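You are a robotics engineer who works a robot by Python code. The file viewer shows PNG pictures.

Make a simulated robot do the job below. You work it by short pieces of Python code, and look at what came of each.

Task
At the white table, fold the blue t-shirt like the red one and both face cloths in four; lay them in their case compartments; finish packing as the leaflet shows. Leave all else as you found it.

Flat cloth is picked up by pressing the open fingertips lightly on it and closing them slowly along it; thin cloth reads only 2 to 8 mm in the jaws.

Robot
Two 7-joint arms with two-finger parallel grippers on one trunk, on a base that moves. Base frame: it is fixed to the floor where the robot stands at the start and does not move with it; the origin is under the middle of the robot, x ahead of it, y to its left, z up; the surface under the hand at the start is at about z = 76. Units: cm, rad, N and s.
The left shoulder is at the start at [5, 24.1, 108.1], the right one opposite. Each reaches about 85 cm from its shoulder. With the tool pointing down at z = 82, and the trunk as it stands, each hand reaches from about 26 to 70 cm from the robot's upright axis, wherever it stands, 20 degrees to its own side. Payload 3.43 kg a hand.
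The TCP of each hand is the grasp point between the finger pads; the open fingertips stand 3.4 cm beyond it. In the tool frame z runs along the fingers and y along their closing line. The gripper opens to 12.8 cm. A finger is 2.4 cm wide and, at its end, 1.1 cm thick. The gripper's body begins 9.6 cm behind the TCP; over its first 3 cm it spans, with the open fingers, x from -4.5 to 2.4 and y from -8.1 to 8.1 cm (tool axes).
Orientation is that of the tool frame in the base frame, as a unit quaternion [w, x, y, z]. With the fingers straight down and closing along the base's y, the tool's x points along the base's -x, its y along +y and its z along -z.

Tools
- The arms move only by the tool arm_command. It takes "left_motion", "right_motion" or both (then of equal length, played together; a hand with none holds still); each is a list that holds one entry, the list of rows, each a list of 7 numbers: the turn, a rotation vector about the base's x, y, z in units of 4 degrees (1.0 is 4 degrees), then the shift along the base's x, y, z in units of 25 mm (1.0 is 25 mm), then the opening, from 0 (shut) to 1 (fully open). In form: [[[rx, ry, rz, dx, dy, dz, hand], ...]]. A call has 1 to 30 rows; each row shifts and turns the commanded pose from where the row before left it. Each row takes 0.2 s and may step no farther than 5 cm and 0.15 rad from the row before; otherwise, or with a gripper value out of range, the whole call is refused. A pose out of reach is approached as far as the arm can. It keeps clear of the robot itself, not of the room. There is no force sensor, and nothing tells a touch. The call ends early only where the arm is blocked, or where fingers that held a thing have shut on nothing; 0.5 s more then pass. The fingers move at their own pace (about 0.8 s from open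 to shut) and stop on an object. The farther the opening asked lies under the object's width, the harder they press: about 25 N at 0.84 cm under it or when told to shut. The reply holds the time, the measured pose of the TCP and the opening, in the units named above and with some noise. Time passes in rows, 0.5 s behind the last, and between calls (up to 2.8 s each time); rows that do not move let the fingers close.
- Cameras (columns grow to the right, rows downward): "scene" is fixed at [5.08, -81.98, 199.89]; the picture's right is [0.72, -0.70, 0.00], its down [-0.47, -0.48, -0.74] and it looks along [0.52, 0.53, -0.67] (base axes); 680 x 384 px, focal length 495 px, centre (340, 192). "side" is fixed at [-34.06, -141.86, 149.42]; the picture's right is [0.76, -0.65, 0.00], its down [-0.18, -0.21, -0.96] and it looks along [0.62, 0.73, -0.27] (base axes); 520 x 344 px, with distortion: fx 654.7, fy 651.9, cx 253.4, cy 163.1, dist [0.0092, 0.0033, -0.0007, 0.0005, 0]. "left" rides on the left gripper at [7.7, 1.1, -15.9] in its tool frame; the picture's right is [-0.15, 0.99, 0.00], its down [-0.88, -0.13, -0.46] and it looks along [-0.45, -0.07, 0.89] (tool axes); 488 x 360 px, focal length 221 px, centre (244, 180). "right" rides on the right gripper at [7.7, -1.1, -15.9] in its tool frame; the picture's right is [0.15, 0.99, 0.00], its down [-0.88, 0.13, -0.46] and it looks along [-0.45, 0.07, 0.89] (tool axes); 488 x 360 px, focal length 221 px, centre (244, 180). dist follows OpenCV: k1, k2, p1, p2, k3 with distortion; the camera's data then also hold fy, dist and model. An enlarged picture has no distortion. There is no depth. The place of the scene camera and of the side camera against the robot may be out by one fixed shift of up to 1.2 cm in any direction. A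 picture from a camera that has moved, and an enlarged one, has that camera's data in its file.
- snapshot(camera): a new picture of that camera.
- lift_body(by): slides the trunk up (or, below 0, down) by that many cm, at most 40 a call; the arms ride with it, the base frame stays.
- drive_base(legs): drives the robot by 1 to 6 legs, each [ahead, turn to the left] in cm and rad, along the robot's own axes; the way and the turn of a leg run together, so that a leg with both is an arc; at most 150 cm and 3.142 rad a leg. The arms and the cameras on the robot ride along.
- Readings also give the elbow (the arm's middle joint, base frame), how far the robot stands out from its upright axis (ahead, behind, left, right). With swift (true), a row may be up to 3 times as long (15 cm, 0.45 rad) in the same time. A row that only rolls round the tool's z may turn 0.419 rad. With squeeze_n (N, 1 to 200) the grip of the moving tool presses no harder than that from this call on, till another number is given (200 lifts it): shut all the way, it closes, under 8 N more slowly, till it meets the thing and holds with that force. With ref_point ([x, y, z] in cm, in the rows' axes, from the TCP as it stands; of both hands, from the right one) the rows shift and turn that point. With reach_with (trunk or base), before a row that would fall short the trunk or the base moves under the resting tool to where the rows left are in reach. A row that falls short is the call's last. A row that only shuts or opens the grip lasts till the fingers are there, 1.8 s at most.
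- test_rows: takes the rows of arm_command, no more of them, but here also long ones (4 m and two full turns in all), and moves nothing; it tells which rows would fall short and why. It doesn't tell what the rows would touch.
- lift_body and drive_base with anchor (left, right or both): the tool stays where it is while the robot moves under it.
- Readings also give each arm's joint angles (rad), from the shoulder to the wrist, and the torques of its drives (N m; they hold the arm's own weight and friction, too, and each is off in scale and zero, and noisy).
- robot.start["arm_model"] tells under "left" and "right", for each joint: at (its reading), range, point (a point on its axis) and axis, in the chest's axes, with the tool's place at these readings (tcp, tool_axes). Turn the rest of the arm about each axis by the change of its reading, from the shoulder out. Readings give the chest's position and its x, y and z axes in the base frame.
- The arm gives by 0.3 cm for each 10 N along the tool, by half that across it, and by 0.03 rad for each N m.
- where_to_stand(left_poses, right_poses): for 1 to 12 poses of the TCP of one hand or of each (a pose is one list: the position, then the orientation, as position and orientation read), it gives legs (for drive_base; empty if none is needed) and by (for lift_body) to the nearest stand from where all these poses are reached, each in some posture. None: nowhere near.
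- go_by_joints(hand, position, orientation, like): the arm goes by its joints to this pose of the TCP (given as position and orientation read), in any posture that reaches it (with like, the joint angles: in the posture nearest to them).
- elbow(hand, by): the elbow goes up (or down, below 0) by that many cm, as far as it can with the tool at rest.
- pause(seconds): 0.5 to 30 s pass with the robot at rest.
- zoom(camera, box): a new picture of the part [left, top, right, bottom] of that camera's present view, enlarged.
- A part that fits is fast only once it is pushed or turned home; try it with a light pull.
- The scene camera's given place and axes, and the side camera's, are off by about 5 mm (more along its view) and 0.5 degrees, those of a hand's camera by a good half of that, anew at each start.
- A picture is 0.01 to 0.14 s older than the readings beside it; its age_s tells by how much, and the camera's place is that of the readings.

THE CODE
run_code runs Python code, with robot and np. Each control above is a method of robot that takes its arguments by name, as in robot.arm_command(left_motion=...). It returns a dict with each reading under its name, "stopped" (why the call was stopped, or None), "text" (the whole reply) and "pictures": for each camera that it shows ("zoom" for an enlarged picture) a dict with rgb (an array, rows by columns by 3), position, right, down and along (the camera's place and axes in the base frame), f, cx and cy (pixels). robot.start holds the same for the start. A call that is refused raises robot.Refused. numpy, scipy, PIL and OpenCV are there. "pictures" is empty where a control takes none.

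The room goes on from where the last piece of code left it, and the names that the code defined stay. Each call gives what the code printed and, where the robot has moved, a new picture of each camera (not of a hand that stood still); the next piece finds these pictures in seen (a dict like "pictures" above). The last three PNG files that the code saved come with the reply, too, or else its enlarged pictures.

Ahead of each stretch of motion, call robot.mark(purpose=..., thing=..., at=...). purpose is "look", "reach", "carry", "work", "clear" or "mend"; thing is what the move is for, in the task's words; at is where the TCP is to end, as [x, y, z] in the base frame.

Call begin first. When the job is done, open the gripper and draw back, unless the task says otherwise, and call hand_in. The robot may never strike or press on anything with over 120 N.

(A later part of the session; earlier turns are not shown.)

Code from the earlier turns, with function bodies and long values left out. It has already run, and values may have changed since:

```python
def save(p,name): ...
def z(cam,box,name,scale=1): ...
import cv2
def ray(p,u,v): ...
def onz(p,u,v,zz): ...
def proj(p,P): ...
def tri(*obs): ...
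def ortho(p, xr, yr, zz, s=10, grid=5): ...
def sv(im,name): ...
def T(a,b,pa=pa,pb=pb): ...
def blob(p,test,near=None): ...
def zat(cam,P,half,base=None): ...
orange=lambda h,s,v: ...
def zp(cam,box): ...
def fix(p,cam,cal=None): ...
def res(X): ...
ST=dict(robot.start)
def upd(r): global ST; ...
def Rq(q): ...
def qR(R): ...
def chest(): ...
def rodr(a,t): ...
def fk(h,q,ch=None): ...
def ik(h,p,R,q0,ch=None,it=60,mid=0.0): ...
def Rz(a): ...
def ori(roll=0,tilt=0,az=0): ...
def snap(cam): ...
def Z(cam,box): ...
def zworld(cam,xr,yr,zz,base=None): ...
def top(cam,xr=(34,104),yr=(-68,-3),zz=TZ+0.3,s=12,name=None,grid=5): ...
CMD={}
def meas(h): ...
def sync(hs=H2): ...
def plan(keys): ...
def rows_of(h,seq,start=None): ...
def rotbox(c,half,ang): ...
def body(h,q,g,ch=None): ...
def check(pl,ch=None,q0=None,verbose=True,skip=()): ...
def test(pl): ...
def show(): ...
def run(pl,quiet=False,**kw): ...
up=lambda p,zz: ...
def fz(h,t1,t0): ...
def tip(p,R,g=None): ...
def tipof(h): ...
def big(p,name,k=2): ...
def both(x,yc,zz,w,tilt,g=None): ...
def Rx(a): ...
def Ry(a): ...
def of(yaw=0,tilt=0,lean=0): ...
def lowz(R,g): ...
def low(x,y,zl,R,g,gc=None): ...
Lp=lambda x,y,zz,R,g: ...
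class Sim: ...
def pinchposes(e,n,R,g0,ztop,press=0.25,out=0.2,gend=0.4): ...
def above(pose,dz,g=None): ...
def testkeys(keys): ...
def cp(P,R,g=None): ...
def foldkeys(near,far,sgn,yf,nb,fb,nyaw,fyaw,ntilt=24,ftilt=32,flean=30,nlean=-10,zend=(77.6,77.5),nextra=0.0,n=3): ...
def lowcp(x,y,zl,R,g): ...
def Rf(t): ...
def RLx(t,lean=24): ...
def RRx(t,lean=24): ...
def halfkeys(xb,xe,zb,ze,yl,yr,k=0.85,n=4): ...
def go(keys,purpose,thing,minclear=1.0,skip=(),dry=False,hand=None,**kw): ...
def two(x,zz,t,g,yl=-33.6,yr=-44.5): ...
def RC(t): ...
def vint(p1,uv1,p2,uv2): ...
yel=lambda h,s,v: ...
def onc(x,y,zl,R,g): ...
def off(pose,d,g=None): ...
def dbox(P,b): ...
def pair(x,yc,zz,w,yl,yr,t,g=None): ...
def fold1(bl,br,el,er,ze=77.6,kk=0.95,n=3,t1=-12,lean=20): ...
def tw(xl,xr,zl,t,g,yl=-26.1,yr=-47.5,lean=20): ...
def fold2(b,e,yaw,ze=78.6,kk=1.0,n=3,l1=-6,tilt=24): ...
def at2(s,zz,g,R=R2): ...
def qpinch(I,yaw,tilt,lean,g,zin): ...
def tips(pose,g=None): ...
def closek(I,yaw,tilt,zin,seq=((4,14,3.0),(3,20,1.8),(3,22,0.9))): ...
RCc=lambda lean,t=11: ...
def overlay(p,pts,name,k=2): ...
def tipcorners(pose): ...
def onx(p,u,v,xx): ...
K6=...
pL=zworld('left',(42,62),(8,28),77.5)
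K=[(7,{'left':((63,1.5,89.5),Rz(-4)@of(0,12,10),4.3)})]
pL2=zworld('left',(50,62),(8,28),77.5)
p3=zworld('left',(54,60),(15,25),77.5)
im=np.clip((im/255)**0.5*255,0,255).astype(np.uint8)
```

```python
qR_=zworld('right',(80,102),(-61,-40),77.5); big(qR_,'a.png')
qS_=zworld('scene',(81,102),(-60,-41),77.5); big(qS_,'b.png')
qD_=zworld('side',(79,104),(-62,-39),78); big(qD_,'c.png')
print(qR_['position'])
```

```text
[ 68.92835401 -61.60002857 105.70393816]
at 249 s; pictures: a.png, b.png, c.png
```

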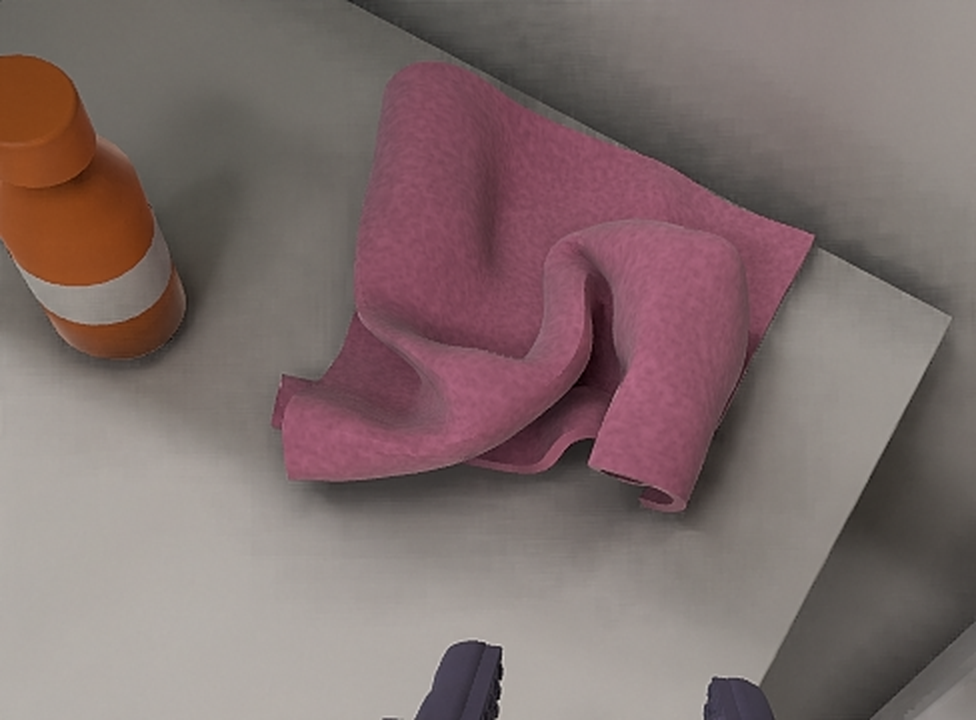

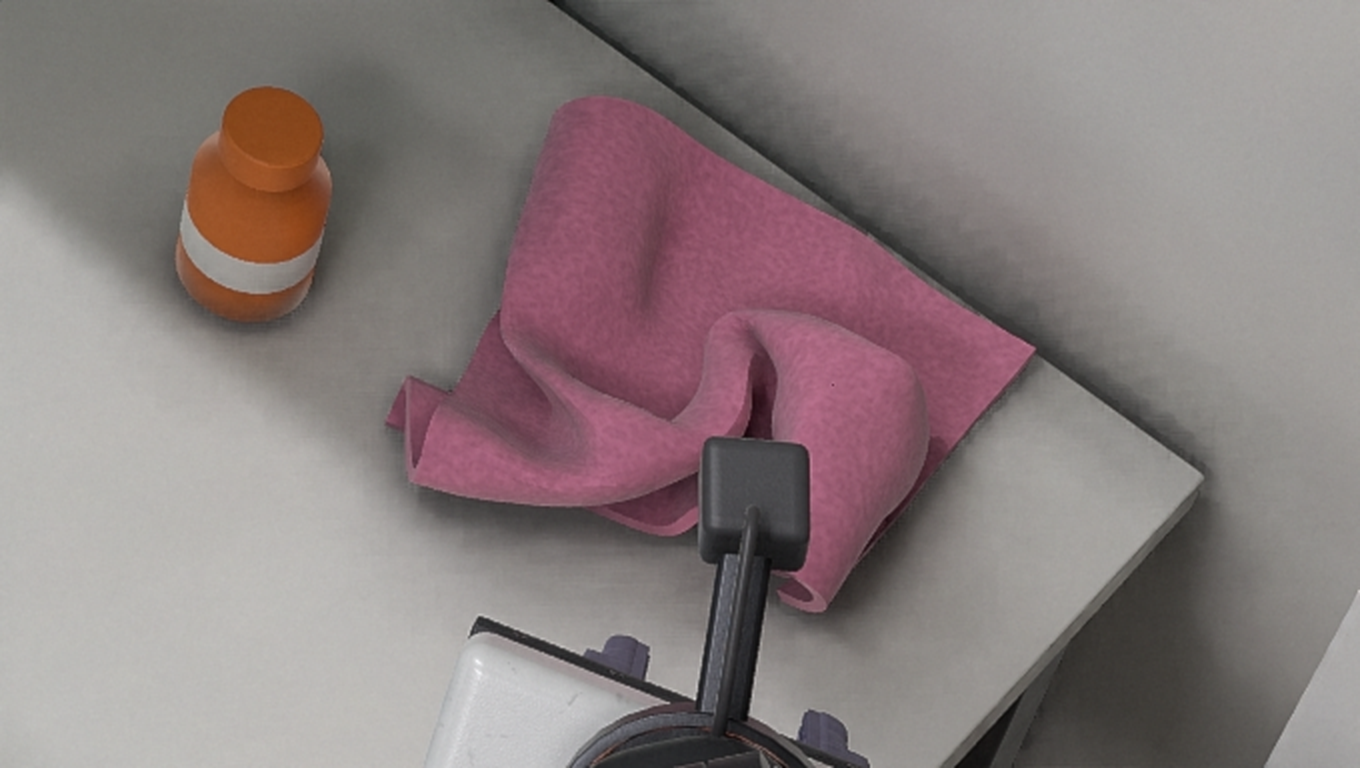

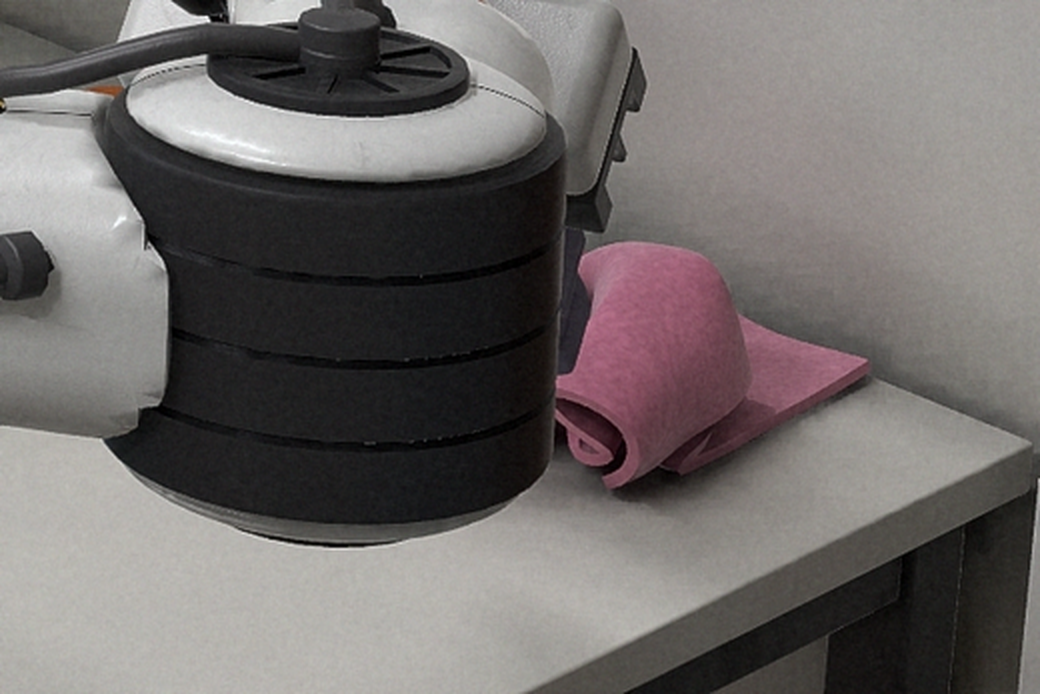

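```python
def zc(cam,P,half):
    p=snap(cam); uv=proj(p,[P])[0]; d=np.linalg.norm(np.array(P)-p['position']); r=half*p['f']/d; a=p['rgb'].shape[1]/p['rgb'].shape[0]
    return Z(cam,[uv[0]-r*a,uv[1]-r,uv[0]+r*a,uv[1]+r])
wR=zc('right',[87,-54.5,78],5); big(wR,'a.png')
wS=zc('scene',[87,-54.5,78],5); big(wS,'b.png')
wD=zc('side',[87,-55,78],5); big(wD,'c.png')
```

```text
at 249 s; pictures: a.png, b.png, c.png
```

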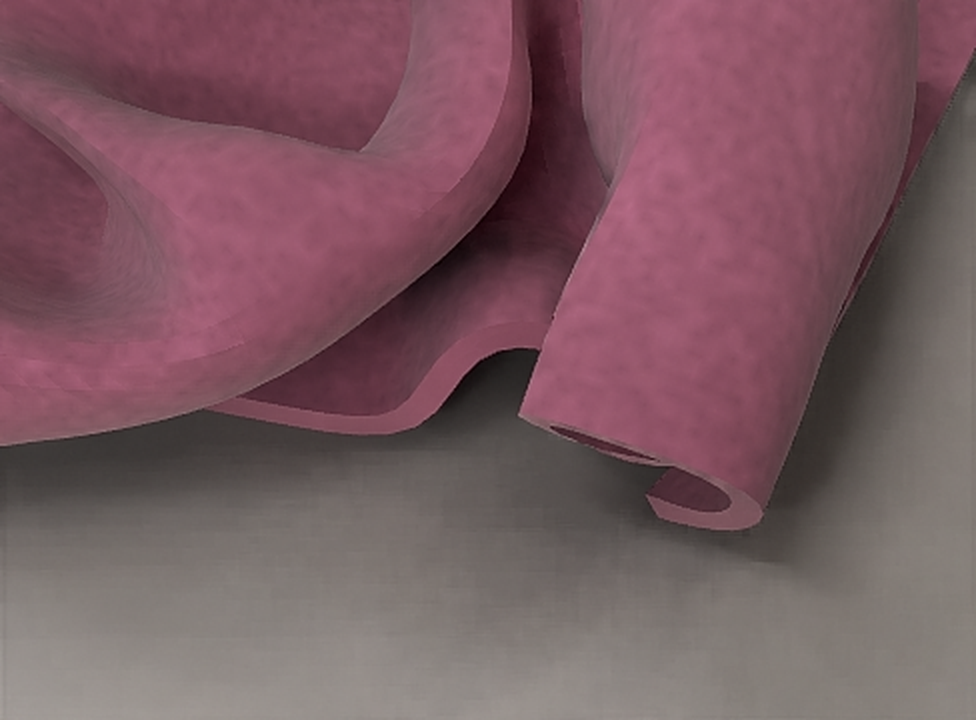

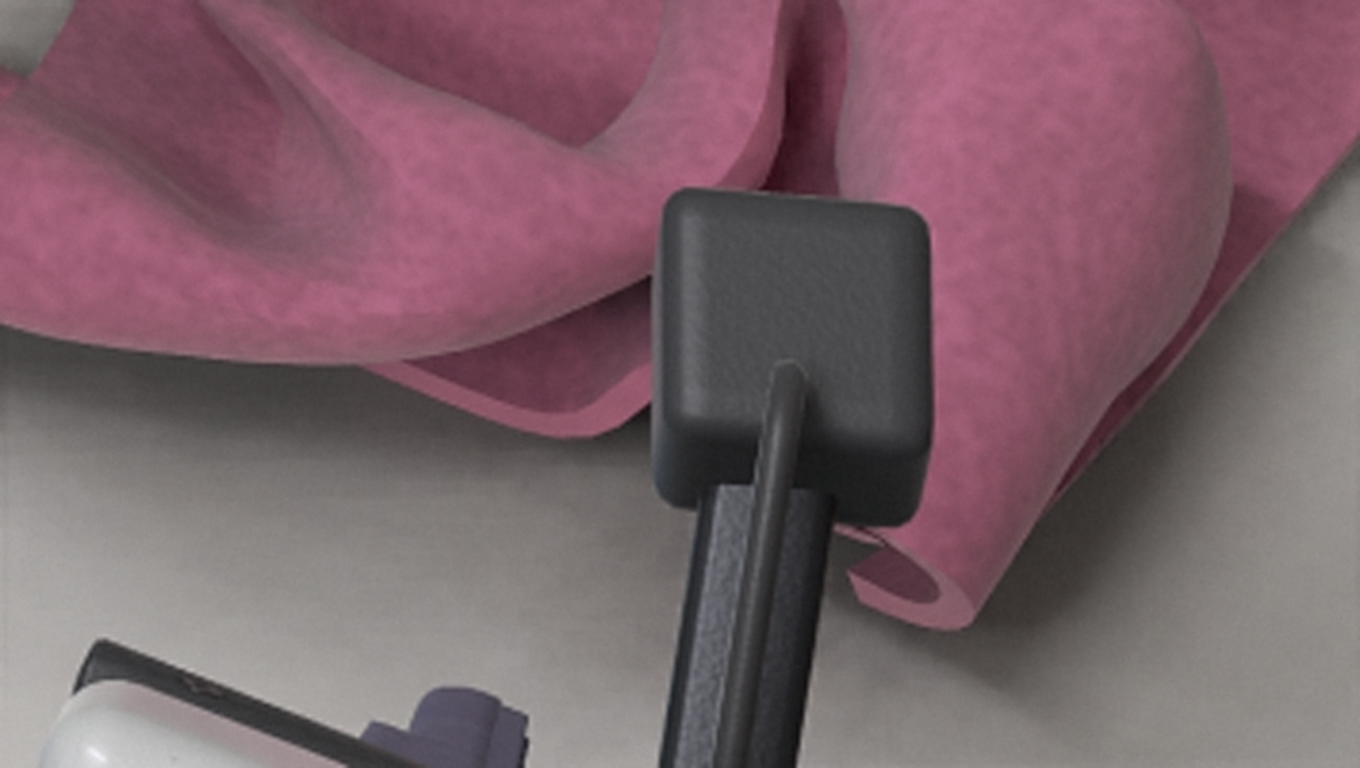

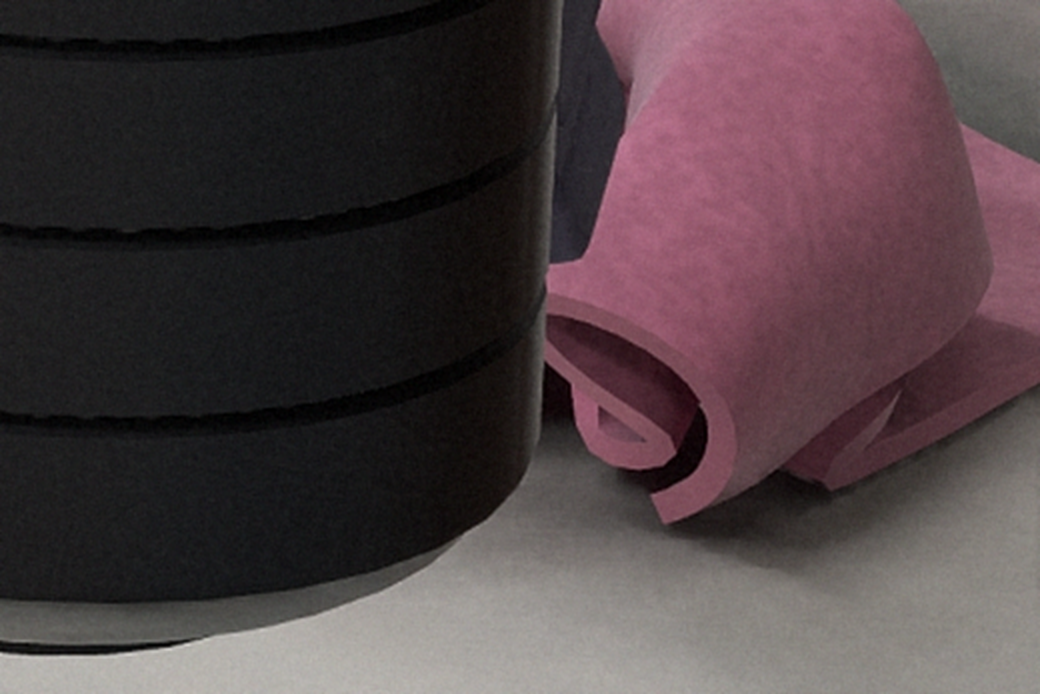

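```python
h_=lambda p,u,v:(p,u/2,v/2)
print('P2',tri(h_(wR,657,517),h_(wS,860,613),h_(wD,667,524)))
print('wall',tri(h_(wR,764,514),h_(wS,978,615),h_(wD,737,450)))
print('top',tri(h_(wR,610,437),h_(wD,590,300)))
print('top2',tri(h_(wR,700,470),h_(wD,690,365)))
print('nose',tri(h_(wR,519,415),h_(wD,525,312)))
print('loop',tri(h_(wR,668,455),h_(wD,677,455)))
print('Zright',[onz(wD,833/2,490/2,z).round(1) for z in(75.9,76.1)])
print('edge on table',onz(wR,390/2,434/2,75.9).round(1),onz(wR,210/2,410/2,75.9).round(1))
print('P1',tri(h_(qR_,272,428),h_(qS_,385,423)),'Z1',tri(h_(qR_,282,375),h_(qS_,407,377)),'Z2',tri(h_(qR_,288,480),h_(qS_,413,484)))
print('P3',tri(h_(qR_,815,236),h_(qS_,1036,349),h_(qD_,870,360)))
print('bulge',tri(h_(qR_,570,240),h_(qS_,730,316)))
print(ST['time_s'],CMD['left'][0],CMD['right'][0])
```

```text
P2 (array([ 87.31, -57.29,  76.01]), [0.14, 0.1, 0.1])
wall (array([ 86.98, -58.67,  77.81]), [0.07, 0.07, 0.01])
top (array([ 85.8, -56.8,  79.7]), [0.13, 0.13])
top2 (array([ 86.57, -57.88,  78.86]), [0.2, 0.2])
nose (array([ 85.98, -55.57,  79.01]), [0.17, 0.17])
loop (array([ 87.79, -57.04,  76.82]), [0.09, 0.09])
Zright [array([ 90.2, -58.1,  75.9]), array([ 89.9, -58.3,  76.1])]
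edge on table [ 86.6 -53.3  75.9] [ 85.7 -51.   75.9]
P1 (array([ 83.38, -45.24,  76.49]), [0.03, 0.03]) Z1 (array([ 84.86, -44.87,  77.15]), [0.01, 0.01]) Z2 (array([ 81.1 , -47.68,  78.37]), [0.01, 0.01])
P3 (array([100.54, -57.89,  76.55]), [0.14, 0.06, 0.11])
bulge (array([ 92.15, -51.41,  79.95]), [0.09, 0.09])
249.2 [63.   1.5 89.5] [ 74. -61.  89.]
at 249 s; pictures: none, as the robot has not moved
```

```python
I2=np.array([87.5,-57.0])
Q0=qpinch(I2,5,40,10,3.4,76.75); print(tips(Q0))
for l,g in((14,2.0),(18,0.8)): print(tips(qpinch(I2,5,40,l,g,76.75)))
preR=off(Q0,[-1.5,0,4.8])
K=[(5,{'left':((61,-8,90),Rz(-8)@of(0,22,4),4.5),'right':((78,-60.5,87.5),Rz(15)@of(0,41,3),4.0)}),
   (6,{'left':((60,-20,89.5),of(-20,34,0),5.0),'right':preR}),
   (4,{'left':((60,-25,87),of(-28,42,0),5.5)})]
with Sim() as s:
    s.go(K); s.go([(5,{'right':Q0})])
go(K,'reach','pink face cloth',hand='right')
wR2=zc('right',[87,-56.5,78],6); overlay(wR2,tipcorners(Q0),'a.png')
wD2=zc('side',[87,-56.5,79],6); overlay(wD2,tipcorners(Q0),'b.png')
wL2=zc('left',[88,-50,78],12); big(wL2,'c.png')
```

```text
[array([ 87.35, -56.99,  76.62]), array([ 87.73, -61.41,  75.84])]
[array([ 87.34, -56.98,  76.63]), array([ 87.61, -59.98,  75.88])]
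[array([ 87.34, -56.97,  76.63]), array([ 87.5 , -58.77,  76.04])]
left max step 2.2 cm 0.051 rad q [ 1.77  0.92 -1.93  2.35 -2.33  0.98  1.23] elbow [ 40.  11. 111.]
right max step 1.7 cm 0.035 rad q [ 1.5   0.68 -1.65  1.27 -1.87  0.77  0.7 ] elbow [ 44. -79. 106.]
near: {('left', 'lid'): (1.8, 0, 'cam'), ('left', 'caseR'): (1.5, 2, 'finger'), ('left', 'b1'): (2.8, 6, 'finger')}
right max step 1.0 cm 0.000 rad q [ 1.42  0.6  -1.66  1.13 -1.86  0.67  0.64] elbow [ 45. -77. 104.]
near: {}
left max step 2.2 cm 0.051 rad q [ 1.77  0.92 -1.93  2.35 -2.33  0.98  1.23] elbow [ 40.  11. 111.]
right max step 1.7 cm 0.035 rad q [ 1.5   0.68 -1.65  1.27 -1.87  0.77  0.7 ] elbow [ 44. -79. 106.]
near: {('left', 'lid'): (1.8, 0, 'cam'), ('left', 'caseR'): (1.5, 2, 'finger'), ('left', 'b1'): (2.8, 6, 'finger')}
left [ 59.93 -24.98  87.09] dev [-0.07  0.02  0.09] rot dev 0.006 gap 5.54 elb [39.6, 11.2, 111.4] 
   q [1.768, 0.927, -1.932, 2.351, -2.334, 0.976, 1.225] tq [10.21, -0.77, 5.67, 0.25, -0.57, -0.44, -0.14]
right [ 84.79 -59.19  84.32] dev [ 0.01  0.16 -0.13] rot dev 0.007 gap 3.39 elb [44.1, -78.6, 106.4] 
   q [1.508, 0.672, -1.665, 1.274, -1.871, 0.754, 0.705] tq [16.72, 0.35, 5.01, 0.34, -0.22, -0.49, -0.15]
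t 252.8 chest [14.22, -36.33, 108.15]
at 253 s; pictures: scene, right, left, side, a.png, b.png, c.png
```

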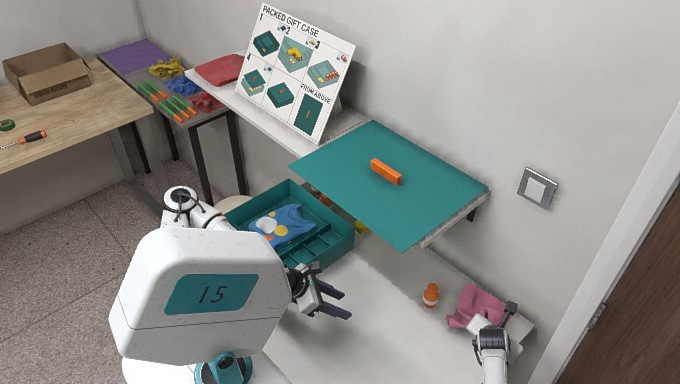

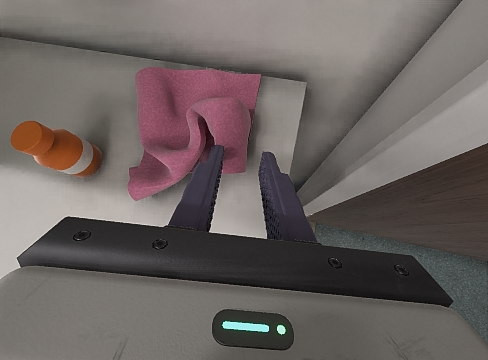

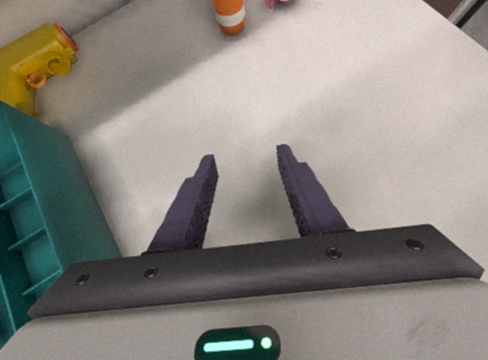

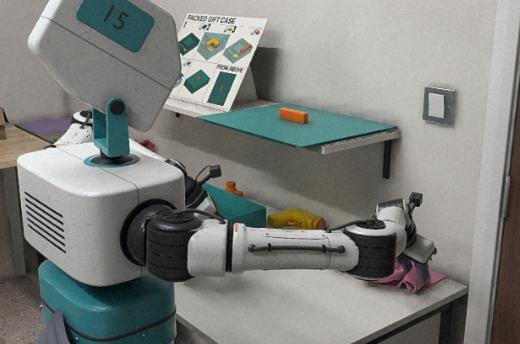

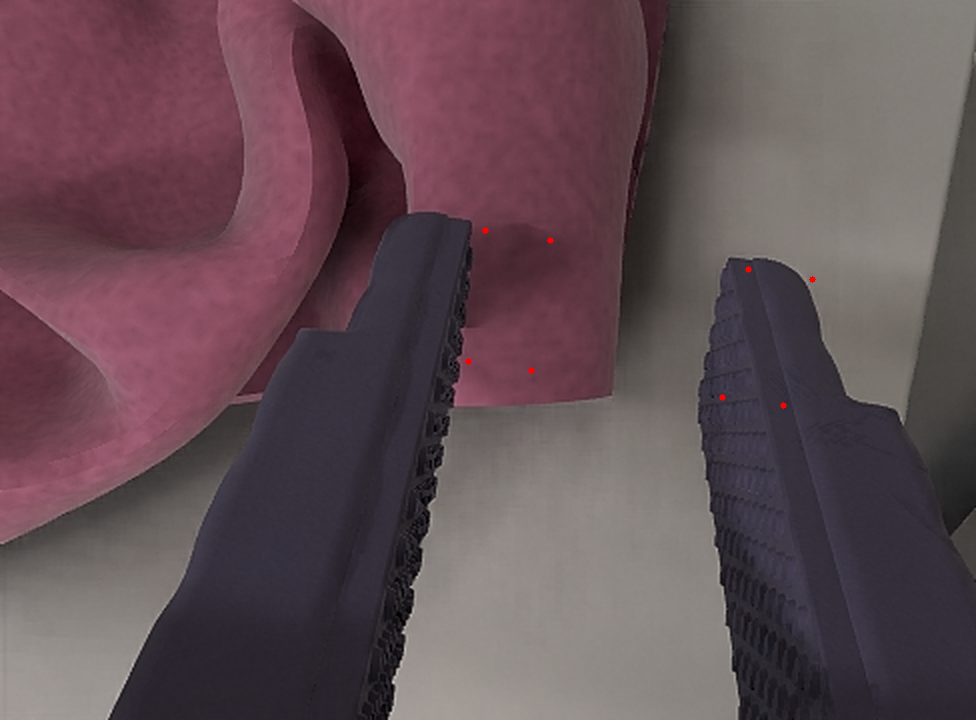

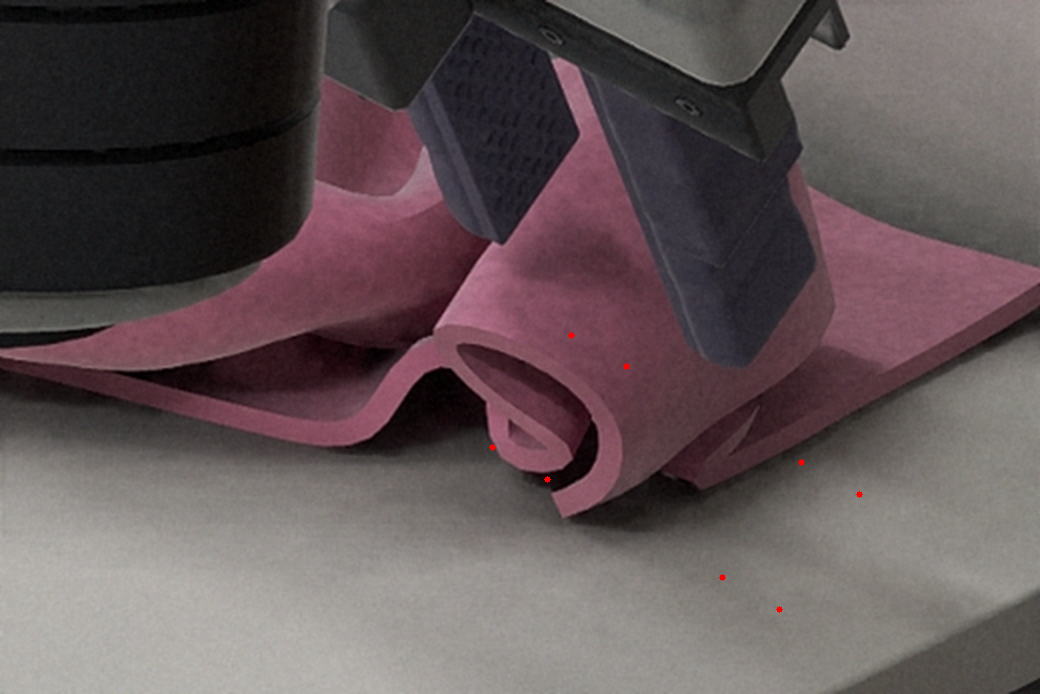

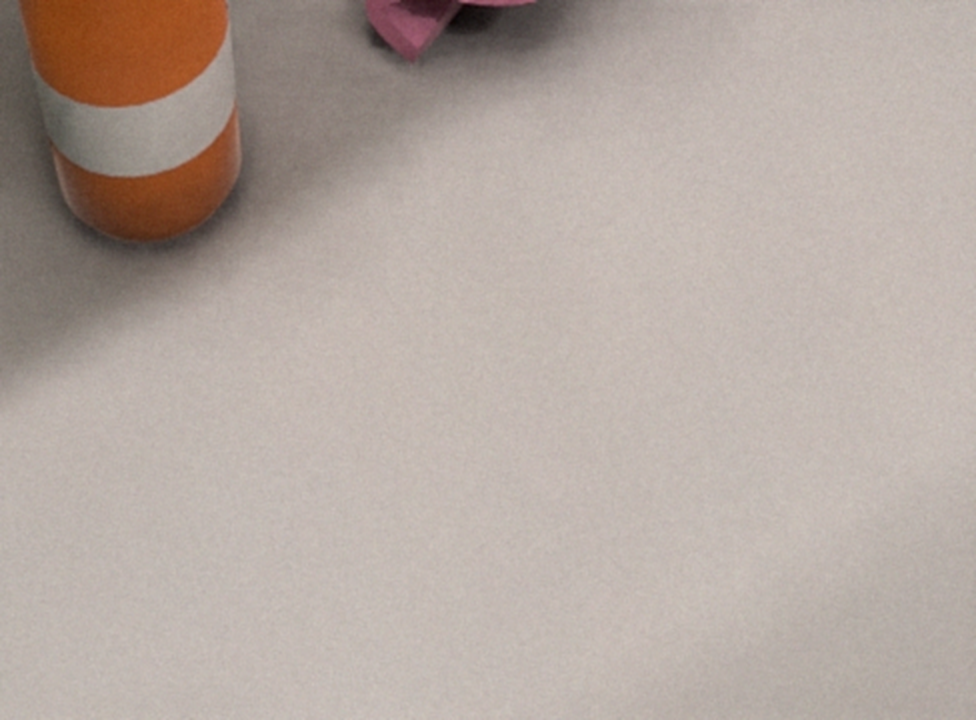

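```python
I2=np.array([87.5,-57.0]); zin=76.95
Q0=qpinch(I2,5,40,12,3.4,zin); print(tips(Q0))
go([(2,{'right':off(Q0,[-0.3,0,3.3])}),(6,{'right':Q0})],'reach','pink face cloth',hand='right')
wR2=zc('right',[87,-56.5,78],6); big(wR2,'a.png')
wD2=zc('side',[87,-56.5,79],6); big(wD2,'b.png')
```

```text
[array([ 87.35, -56.99,  76.82]), array([ 87.73, -61.37,  75.89])]
right max step 1.0 cm 0.017 rad q [ 1.41  0.61 -1.65  1.12 -1.8   0.65  0.61] elbow [ 45. -77. 104.]
near: {}
left [ 59.94 -24.95  87.13] dev [-0.06  0.05  0.13] rot dev 0.006 gap 5.54 elb [39.6, 11.2, 111.4] 
   q [1.77, 0.927, -1.93, 2.349, -2.332, 0.976, 1.223] tq [9.54, -1.34, 5.48, 0.22, -0.71, -0.39, -0.09]
right [ 86.31 -59.25  79.78] dev [0.02 0.2  0.01] rot dev 0.009 gap 3.39 elb [44.9, -77.0, 103.7] 
   q [1.408, 0.611, -1.648, 1.124, -1.819, 0.649, 0.607] tq [15.53, 1.31, 3.96, 1.06, -0.06, -0.42, -0.06]
t 254.7 chest [14.2, -36.33, 108.15]
at 255 s; pictures: scene, right, side, a.png, b.png
```

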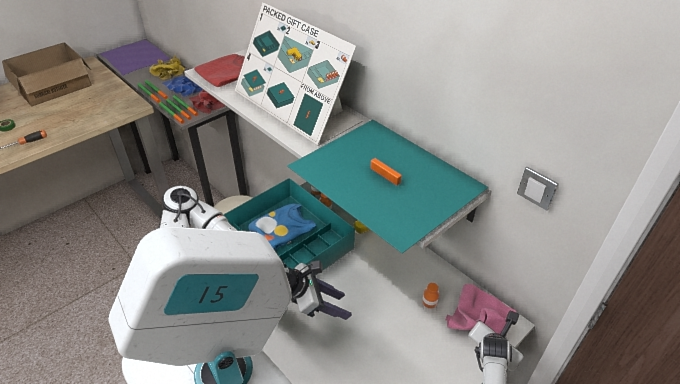

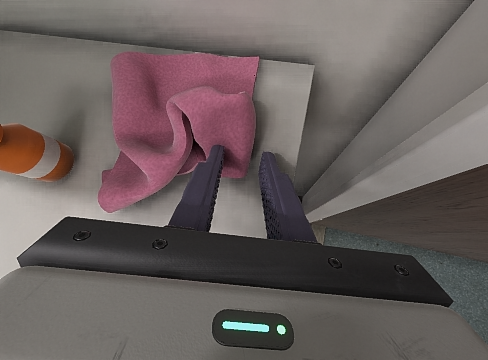

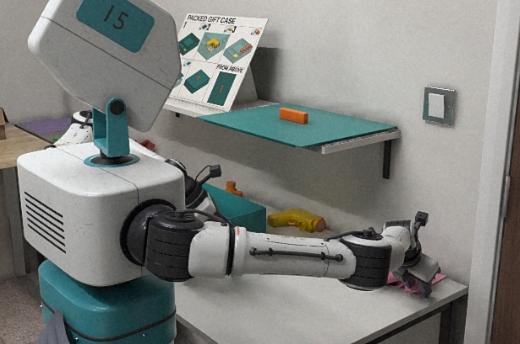

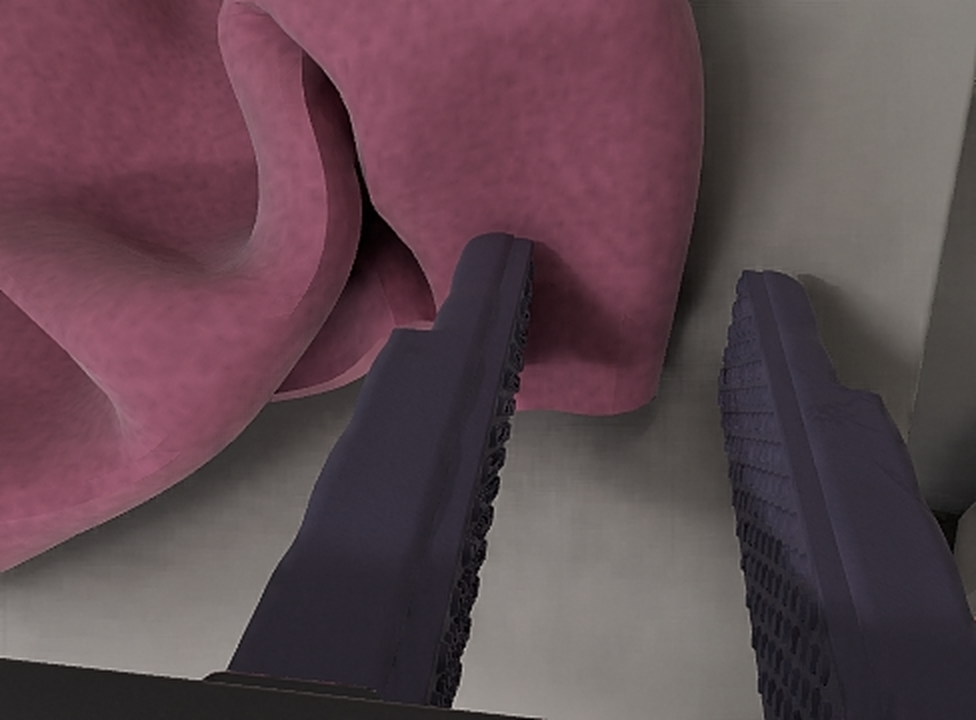

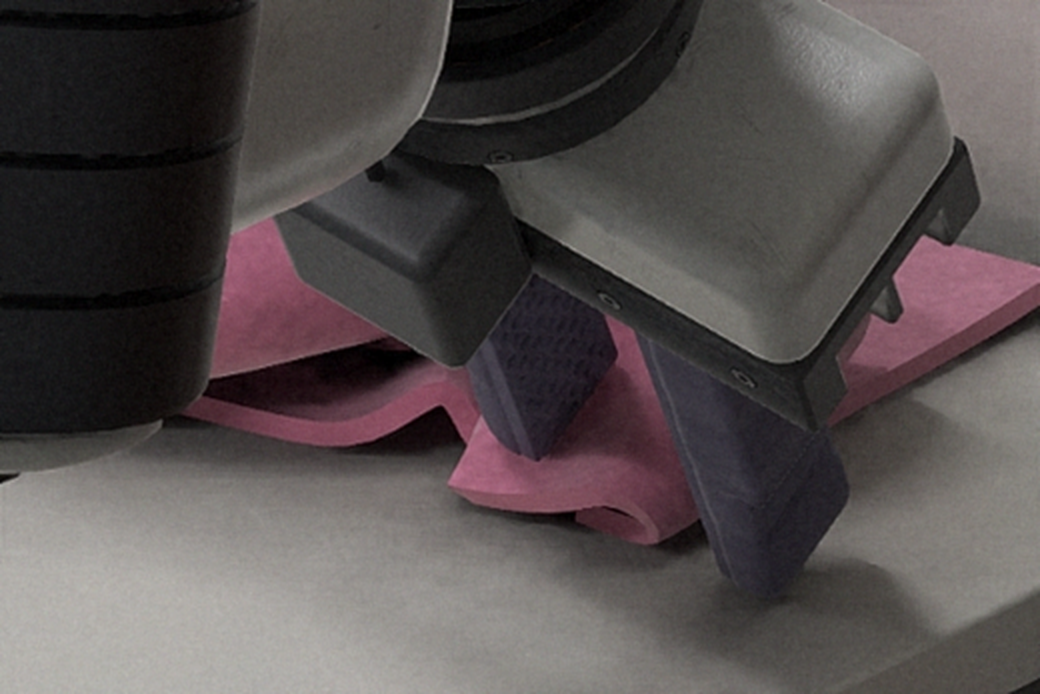

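```python
ks=[(4,{'right':qpinch(I2,5,40,16,2.1,zin)}),(5,{'right':qpinch(I2,5,40,18,0.6,zin-0.05)})]
p_,R_,g_=ks[-1][1]['right']; ks.append((1,{'right':(p_,R_,0)}))
go(ks,'reach','pink face cloth',hand='right')
wR2=zc('right',[87,-56.5,78],6); big(wR2,'a.png')
wD2=zc('side',[87,-56.5,79],6); big(wD2,'b.png')
```

```text
right max step 0.2 cm 0.017 rad q [ 1.38  0.62 -1.6   1.11 -1.7   0.62  0.54] elbow [ 45. -77. 103.]
near: {}
left [ 59.95 -24.95  87.12] dev [-0.05  0.05  0.12] rot dev 0.006 gap 5.54 elb [39.6, 11.2, 111.4] 
   q [1.77, 0.927, -1.93, 2.349, -2.332, 0.976, 1.223] tq [9.66, -1.31, 5.5, 0.29, -0.66, -0.38, -0.1]
right [ 86.28 -58.23  79.75] dev [ 0.08  0.18 -0.15] rot dev 0.009 gap 0.43 elb [44.6, -77.1, 102.9] 
   q [1.372, 0.618, -1.595, 1.107, -1.714, 0.613, 0.546] tq [16.77, 0.97, 4.55, 0.65, -0.05, -0.57, -0.07]
t 257.5 chest [14.21, -36.33, 108.15]
at 258 s; pictures: scene, right, side, a.png, b.png
```

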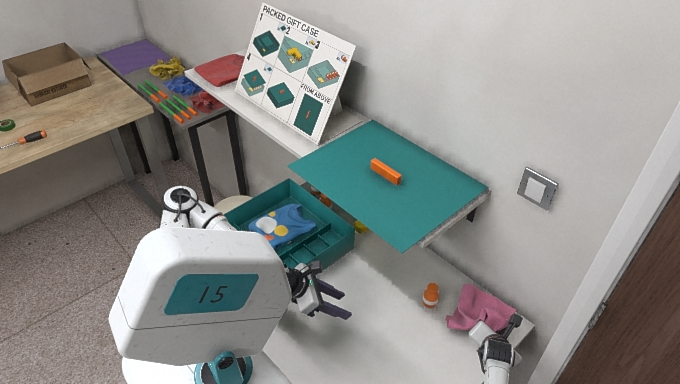

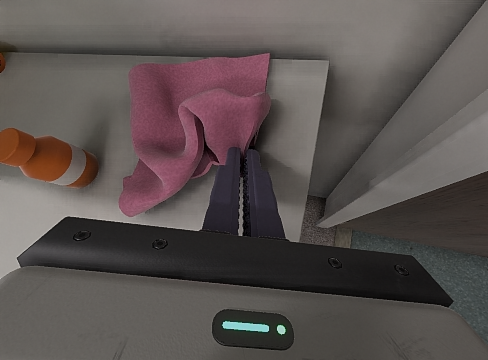

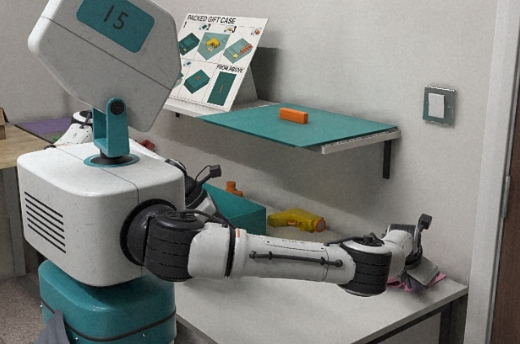

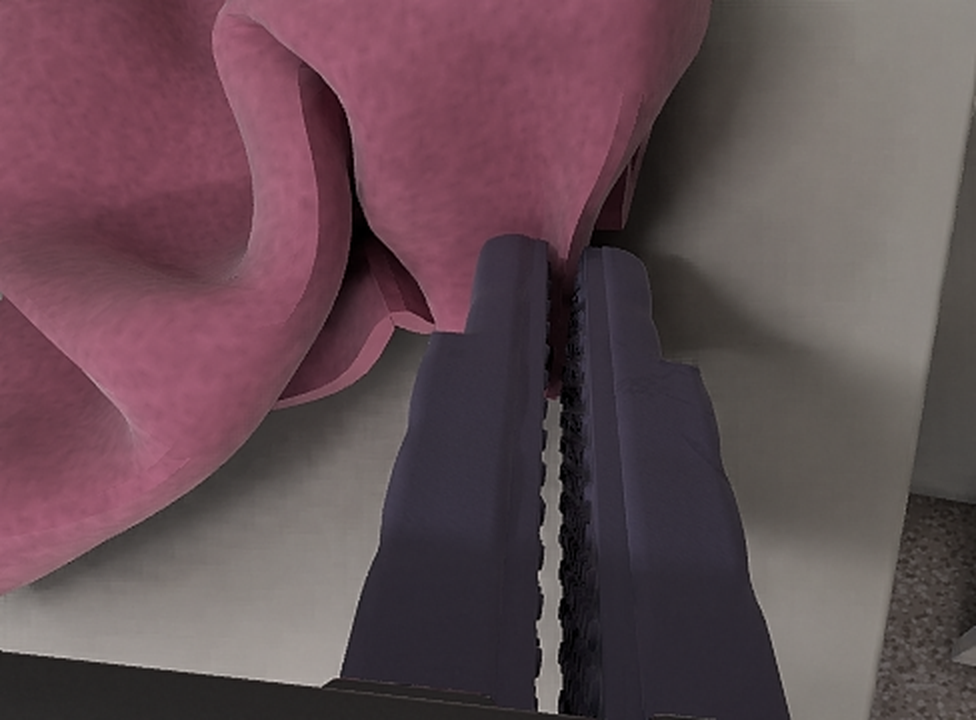

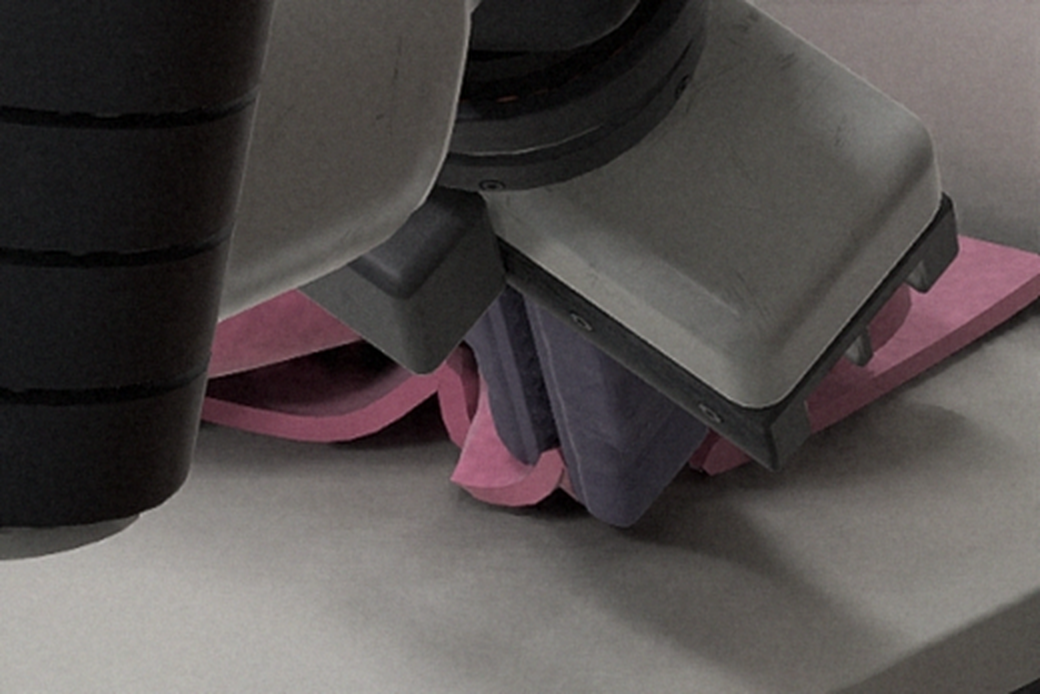

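```python
K=[(4,{'right':cp([84.5,-57.5,80.5],Rz(5)@of(0,40,14))}),(6,{'right':cp([74,-56,87],Rz(5)@of(0,40,8))}),(5,{'right':cp([66,-53,93],of(6,40,4))})]
go(K,'work','pink face cloth',hand='right')
a1=zworld('left',(58,90),(-62,-38),82); big(a1,'a.png')
a2=zworld('scene',(58,90),(-62,-38),84); big(a2,'b.png')
a3=zworld('side',(54,96),(-64,-36),84); big(a3,'c.png')
```

```text
right max step 2.3 cm 0.017 rad q [ 1.79  0.92 -1.6   2.19 -2.02  1.29  1.26] elbow [ 39. -84. 112.]
near: {}
left [ 59.97 -24.97  87.07] dev [-0.03  0.03  0.07] rot dev 0.006 gap 5.54 elb [39.6, 11.1, 111.4] 
   q [1.77, 0.927, -1.93, 2.349, -2.33, 0.976, 1.223] tq [9.82, -1.36, 5.6, 0.31, -0.65, -0.37, -0.11]
right [ 64.58 -53.25  96.1 ] dev [-0.01  0.12 -0.13] rot dev 0.008 gap 0.42 elb [38.6, -84.2, 112.3] 
   q [1.784, 0.918, -1.593, 2.192, -2.019, 1.29, 1.257] tq [10.92, -0.61, 4.8, -1.07, -0.68, -0.24, -0.17]
t 261.1 chest [14.22, -36.34, 108.06]
at 261 s; pictures: scene, right, side, a.png, b.png, c.png
```

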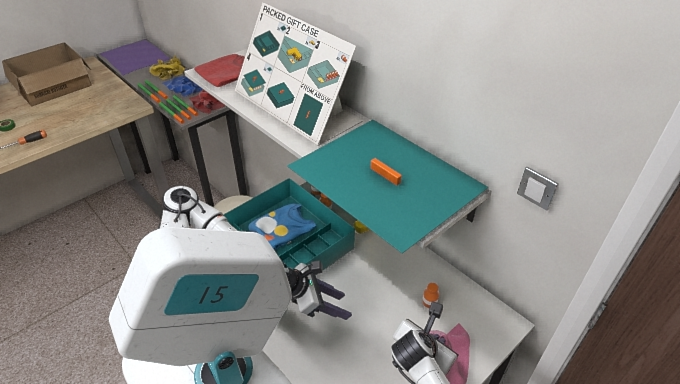

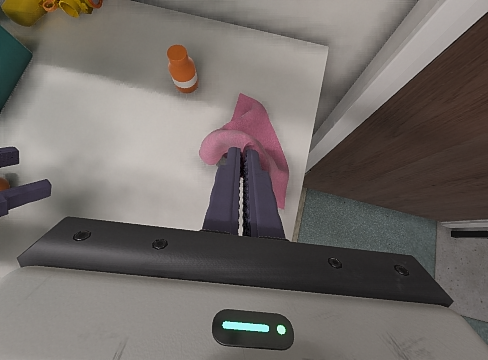

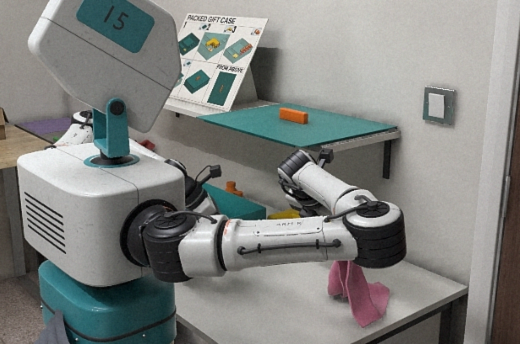

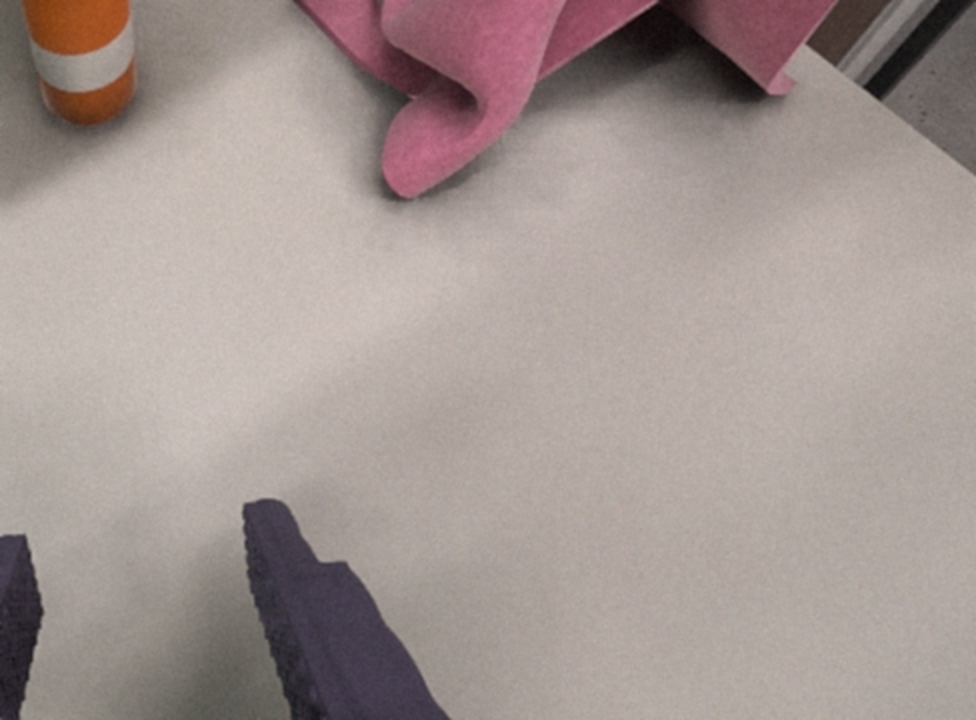

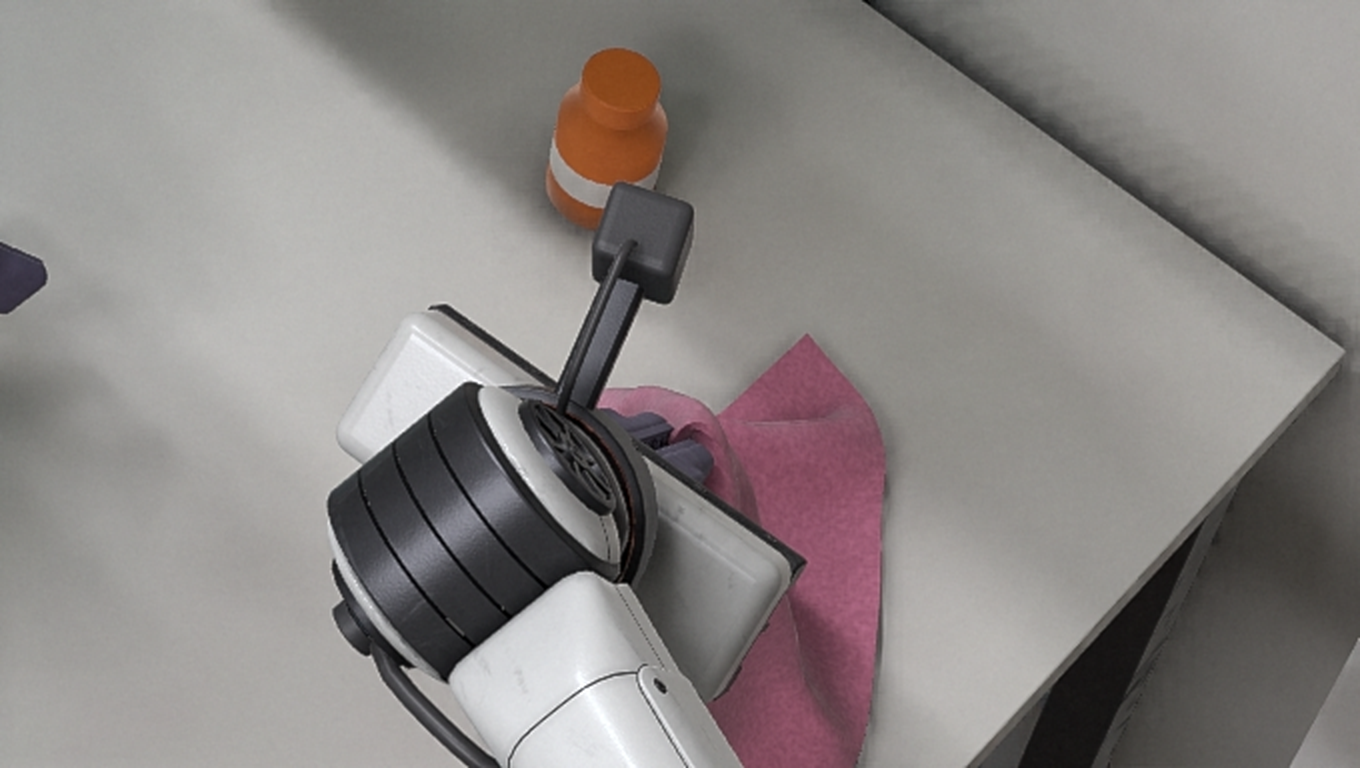

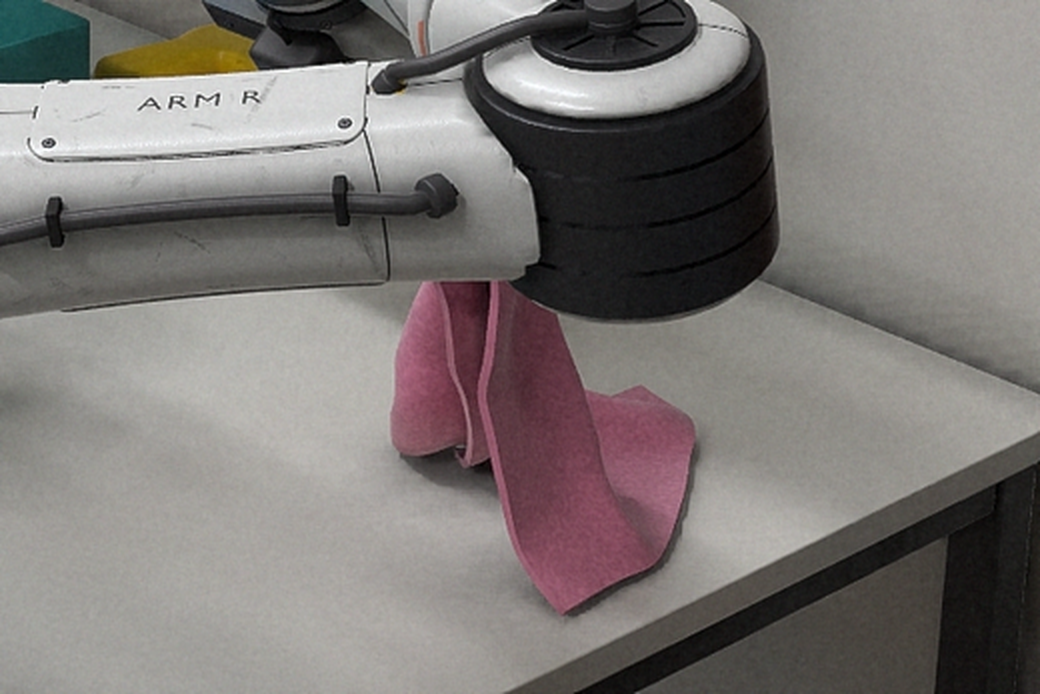

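```python
K=[(8,{'right':cp([63.5,-48,105],of(6,42,0))})]
go(K,'work','pink face cloth',hand='right')
a1=zworld('left',(56,76),(-58,-36),84); big(a1,'a.png')
a2=zc('scene',[65,-48,86],16); big(a2,'b.png')
a3=zc('side',[65,-48,86],16); big(a3,'c.png')
```

```text
right max step 1.7 cm 0.009 rad q [ 2.04  0.68 -1.45  2.08 -1.76  1.55  1.29] elbow [ 41. -79. 120.]
near: {}
left [ 59.97 -24.97  87.08] dev [-0.03  0.03  0.08] rot dev 0.006 gap 5.54 elb [39.6, 11.1, 111.3] 
   q [1.772, 0.927, -1.93, 2.349, -2.328, 0.977, 1.223] tq [9.7, -0.75, 5.5, 0.23, -0.64, -0.44, -0.13]
right [ 62.02 -47.99 108.08] dev [ 0.04  0.17 -0.12] rot dev 0.005 gap 0.42 elb [41.3, -78.8, 119.5] 
   q [2.03, 0.682, -1.445, 2.086, -1.763, 1.552, 1.293] tq [11.1, 0.38, 4.5, -2.14, -0.94, -0.17, -0.14]
t 263.3 chest [14.23, -36.33, 108.02]
at 266 s; pictures: scene, right, side, a.png, b.png, c.png
```

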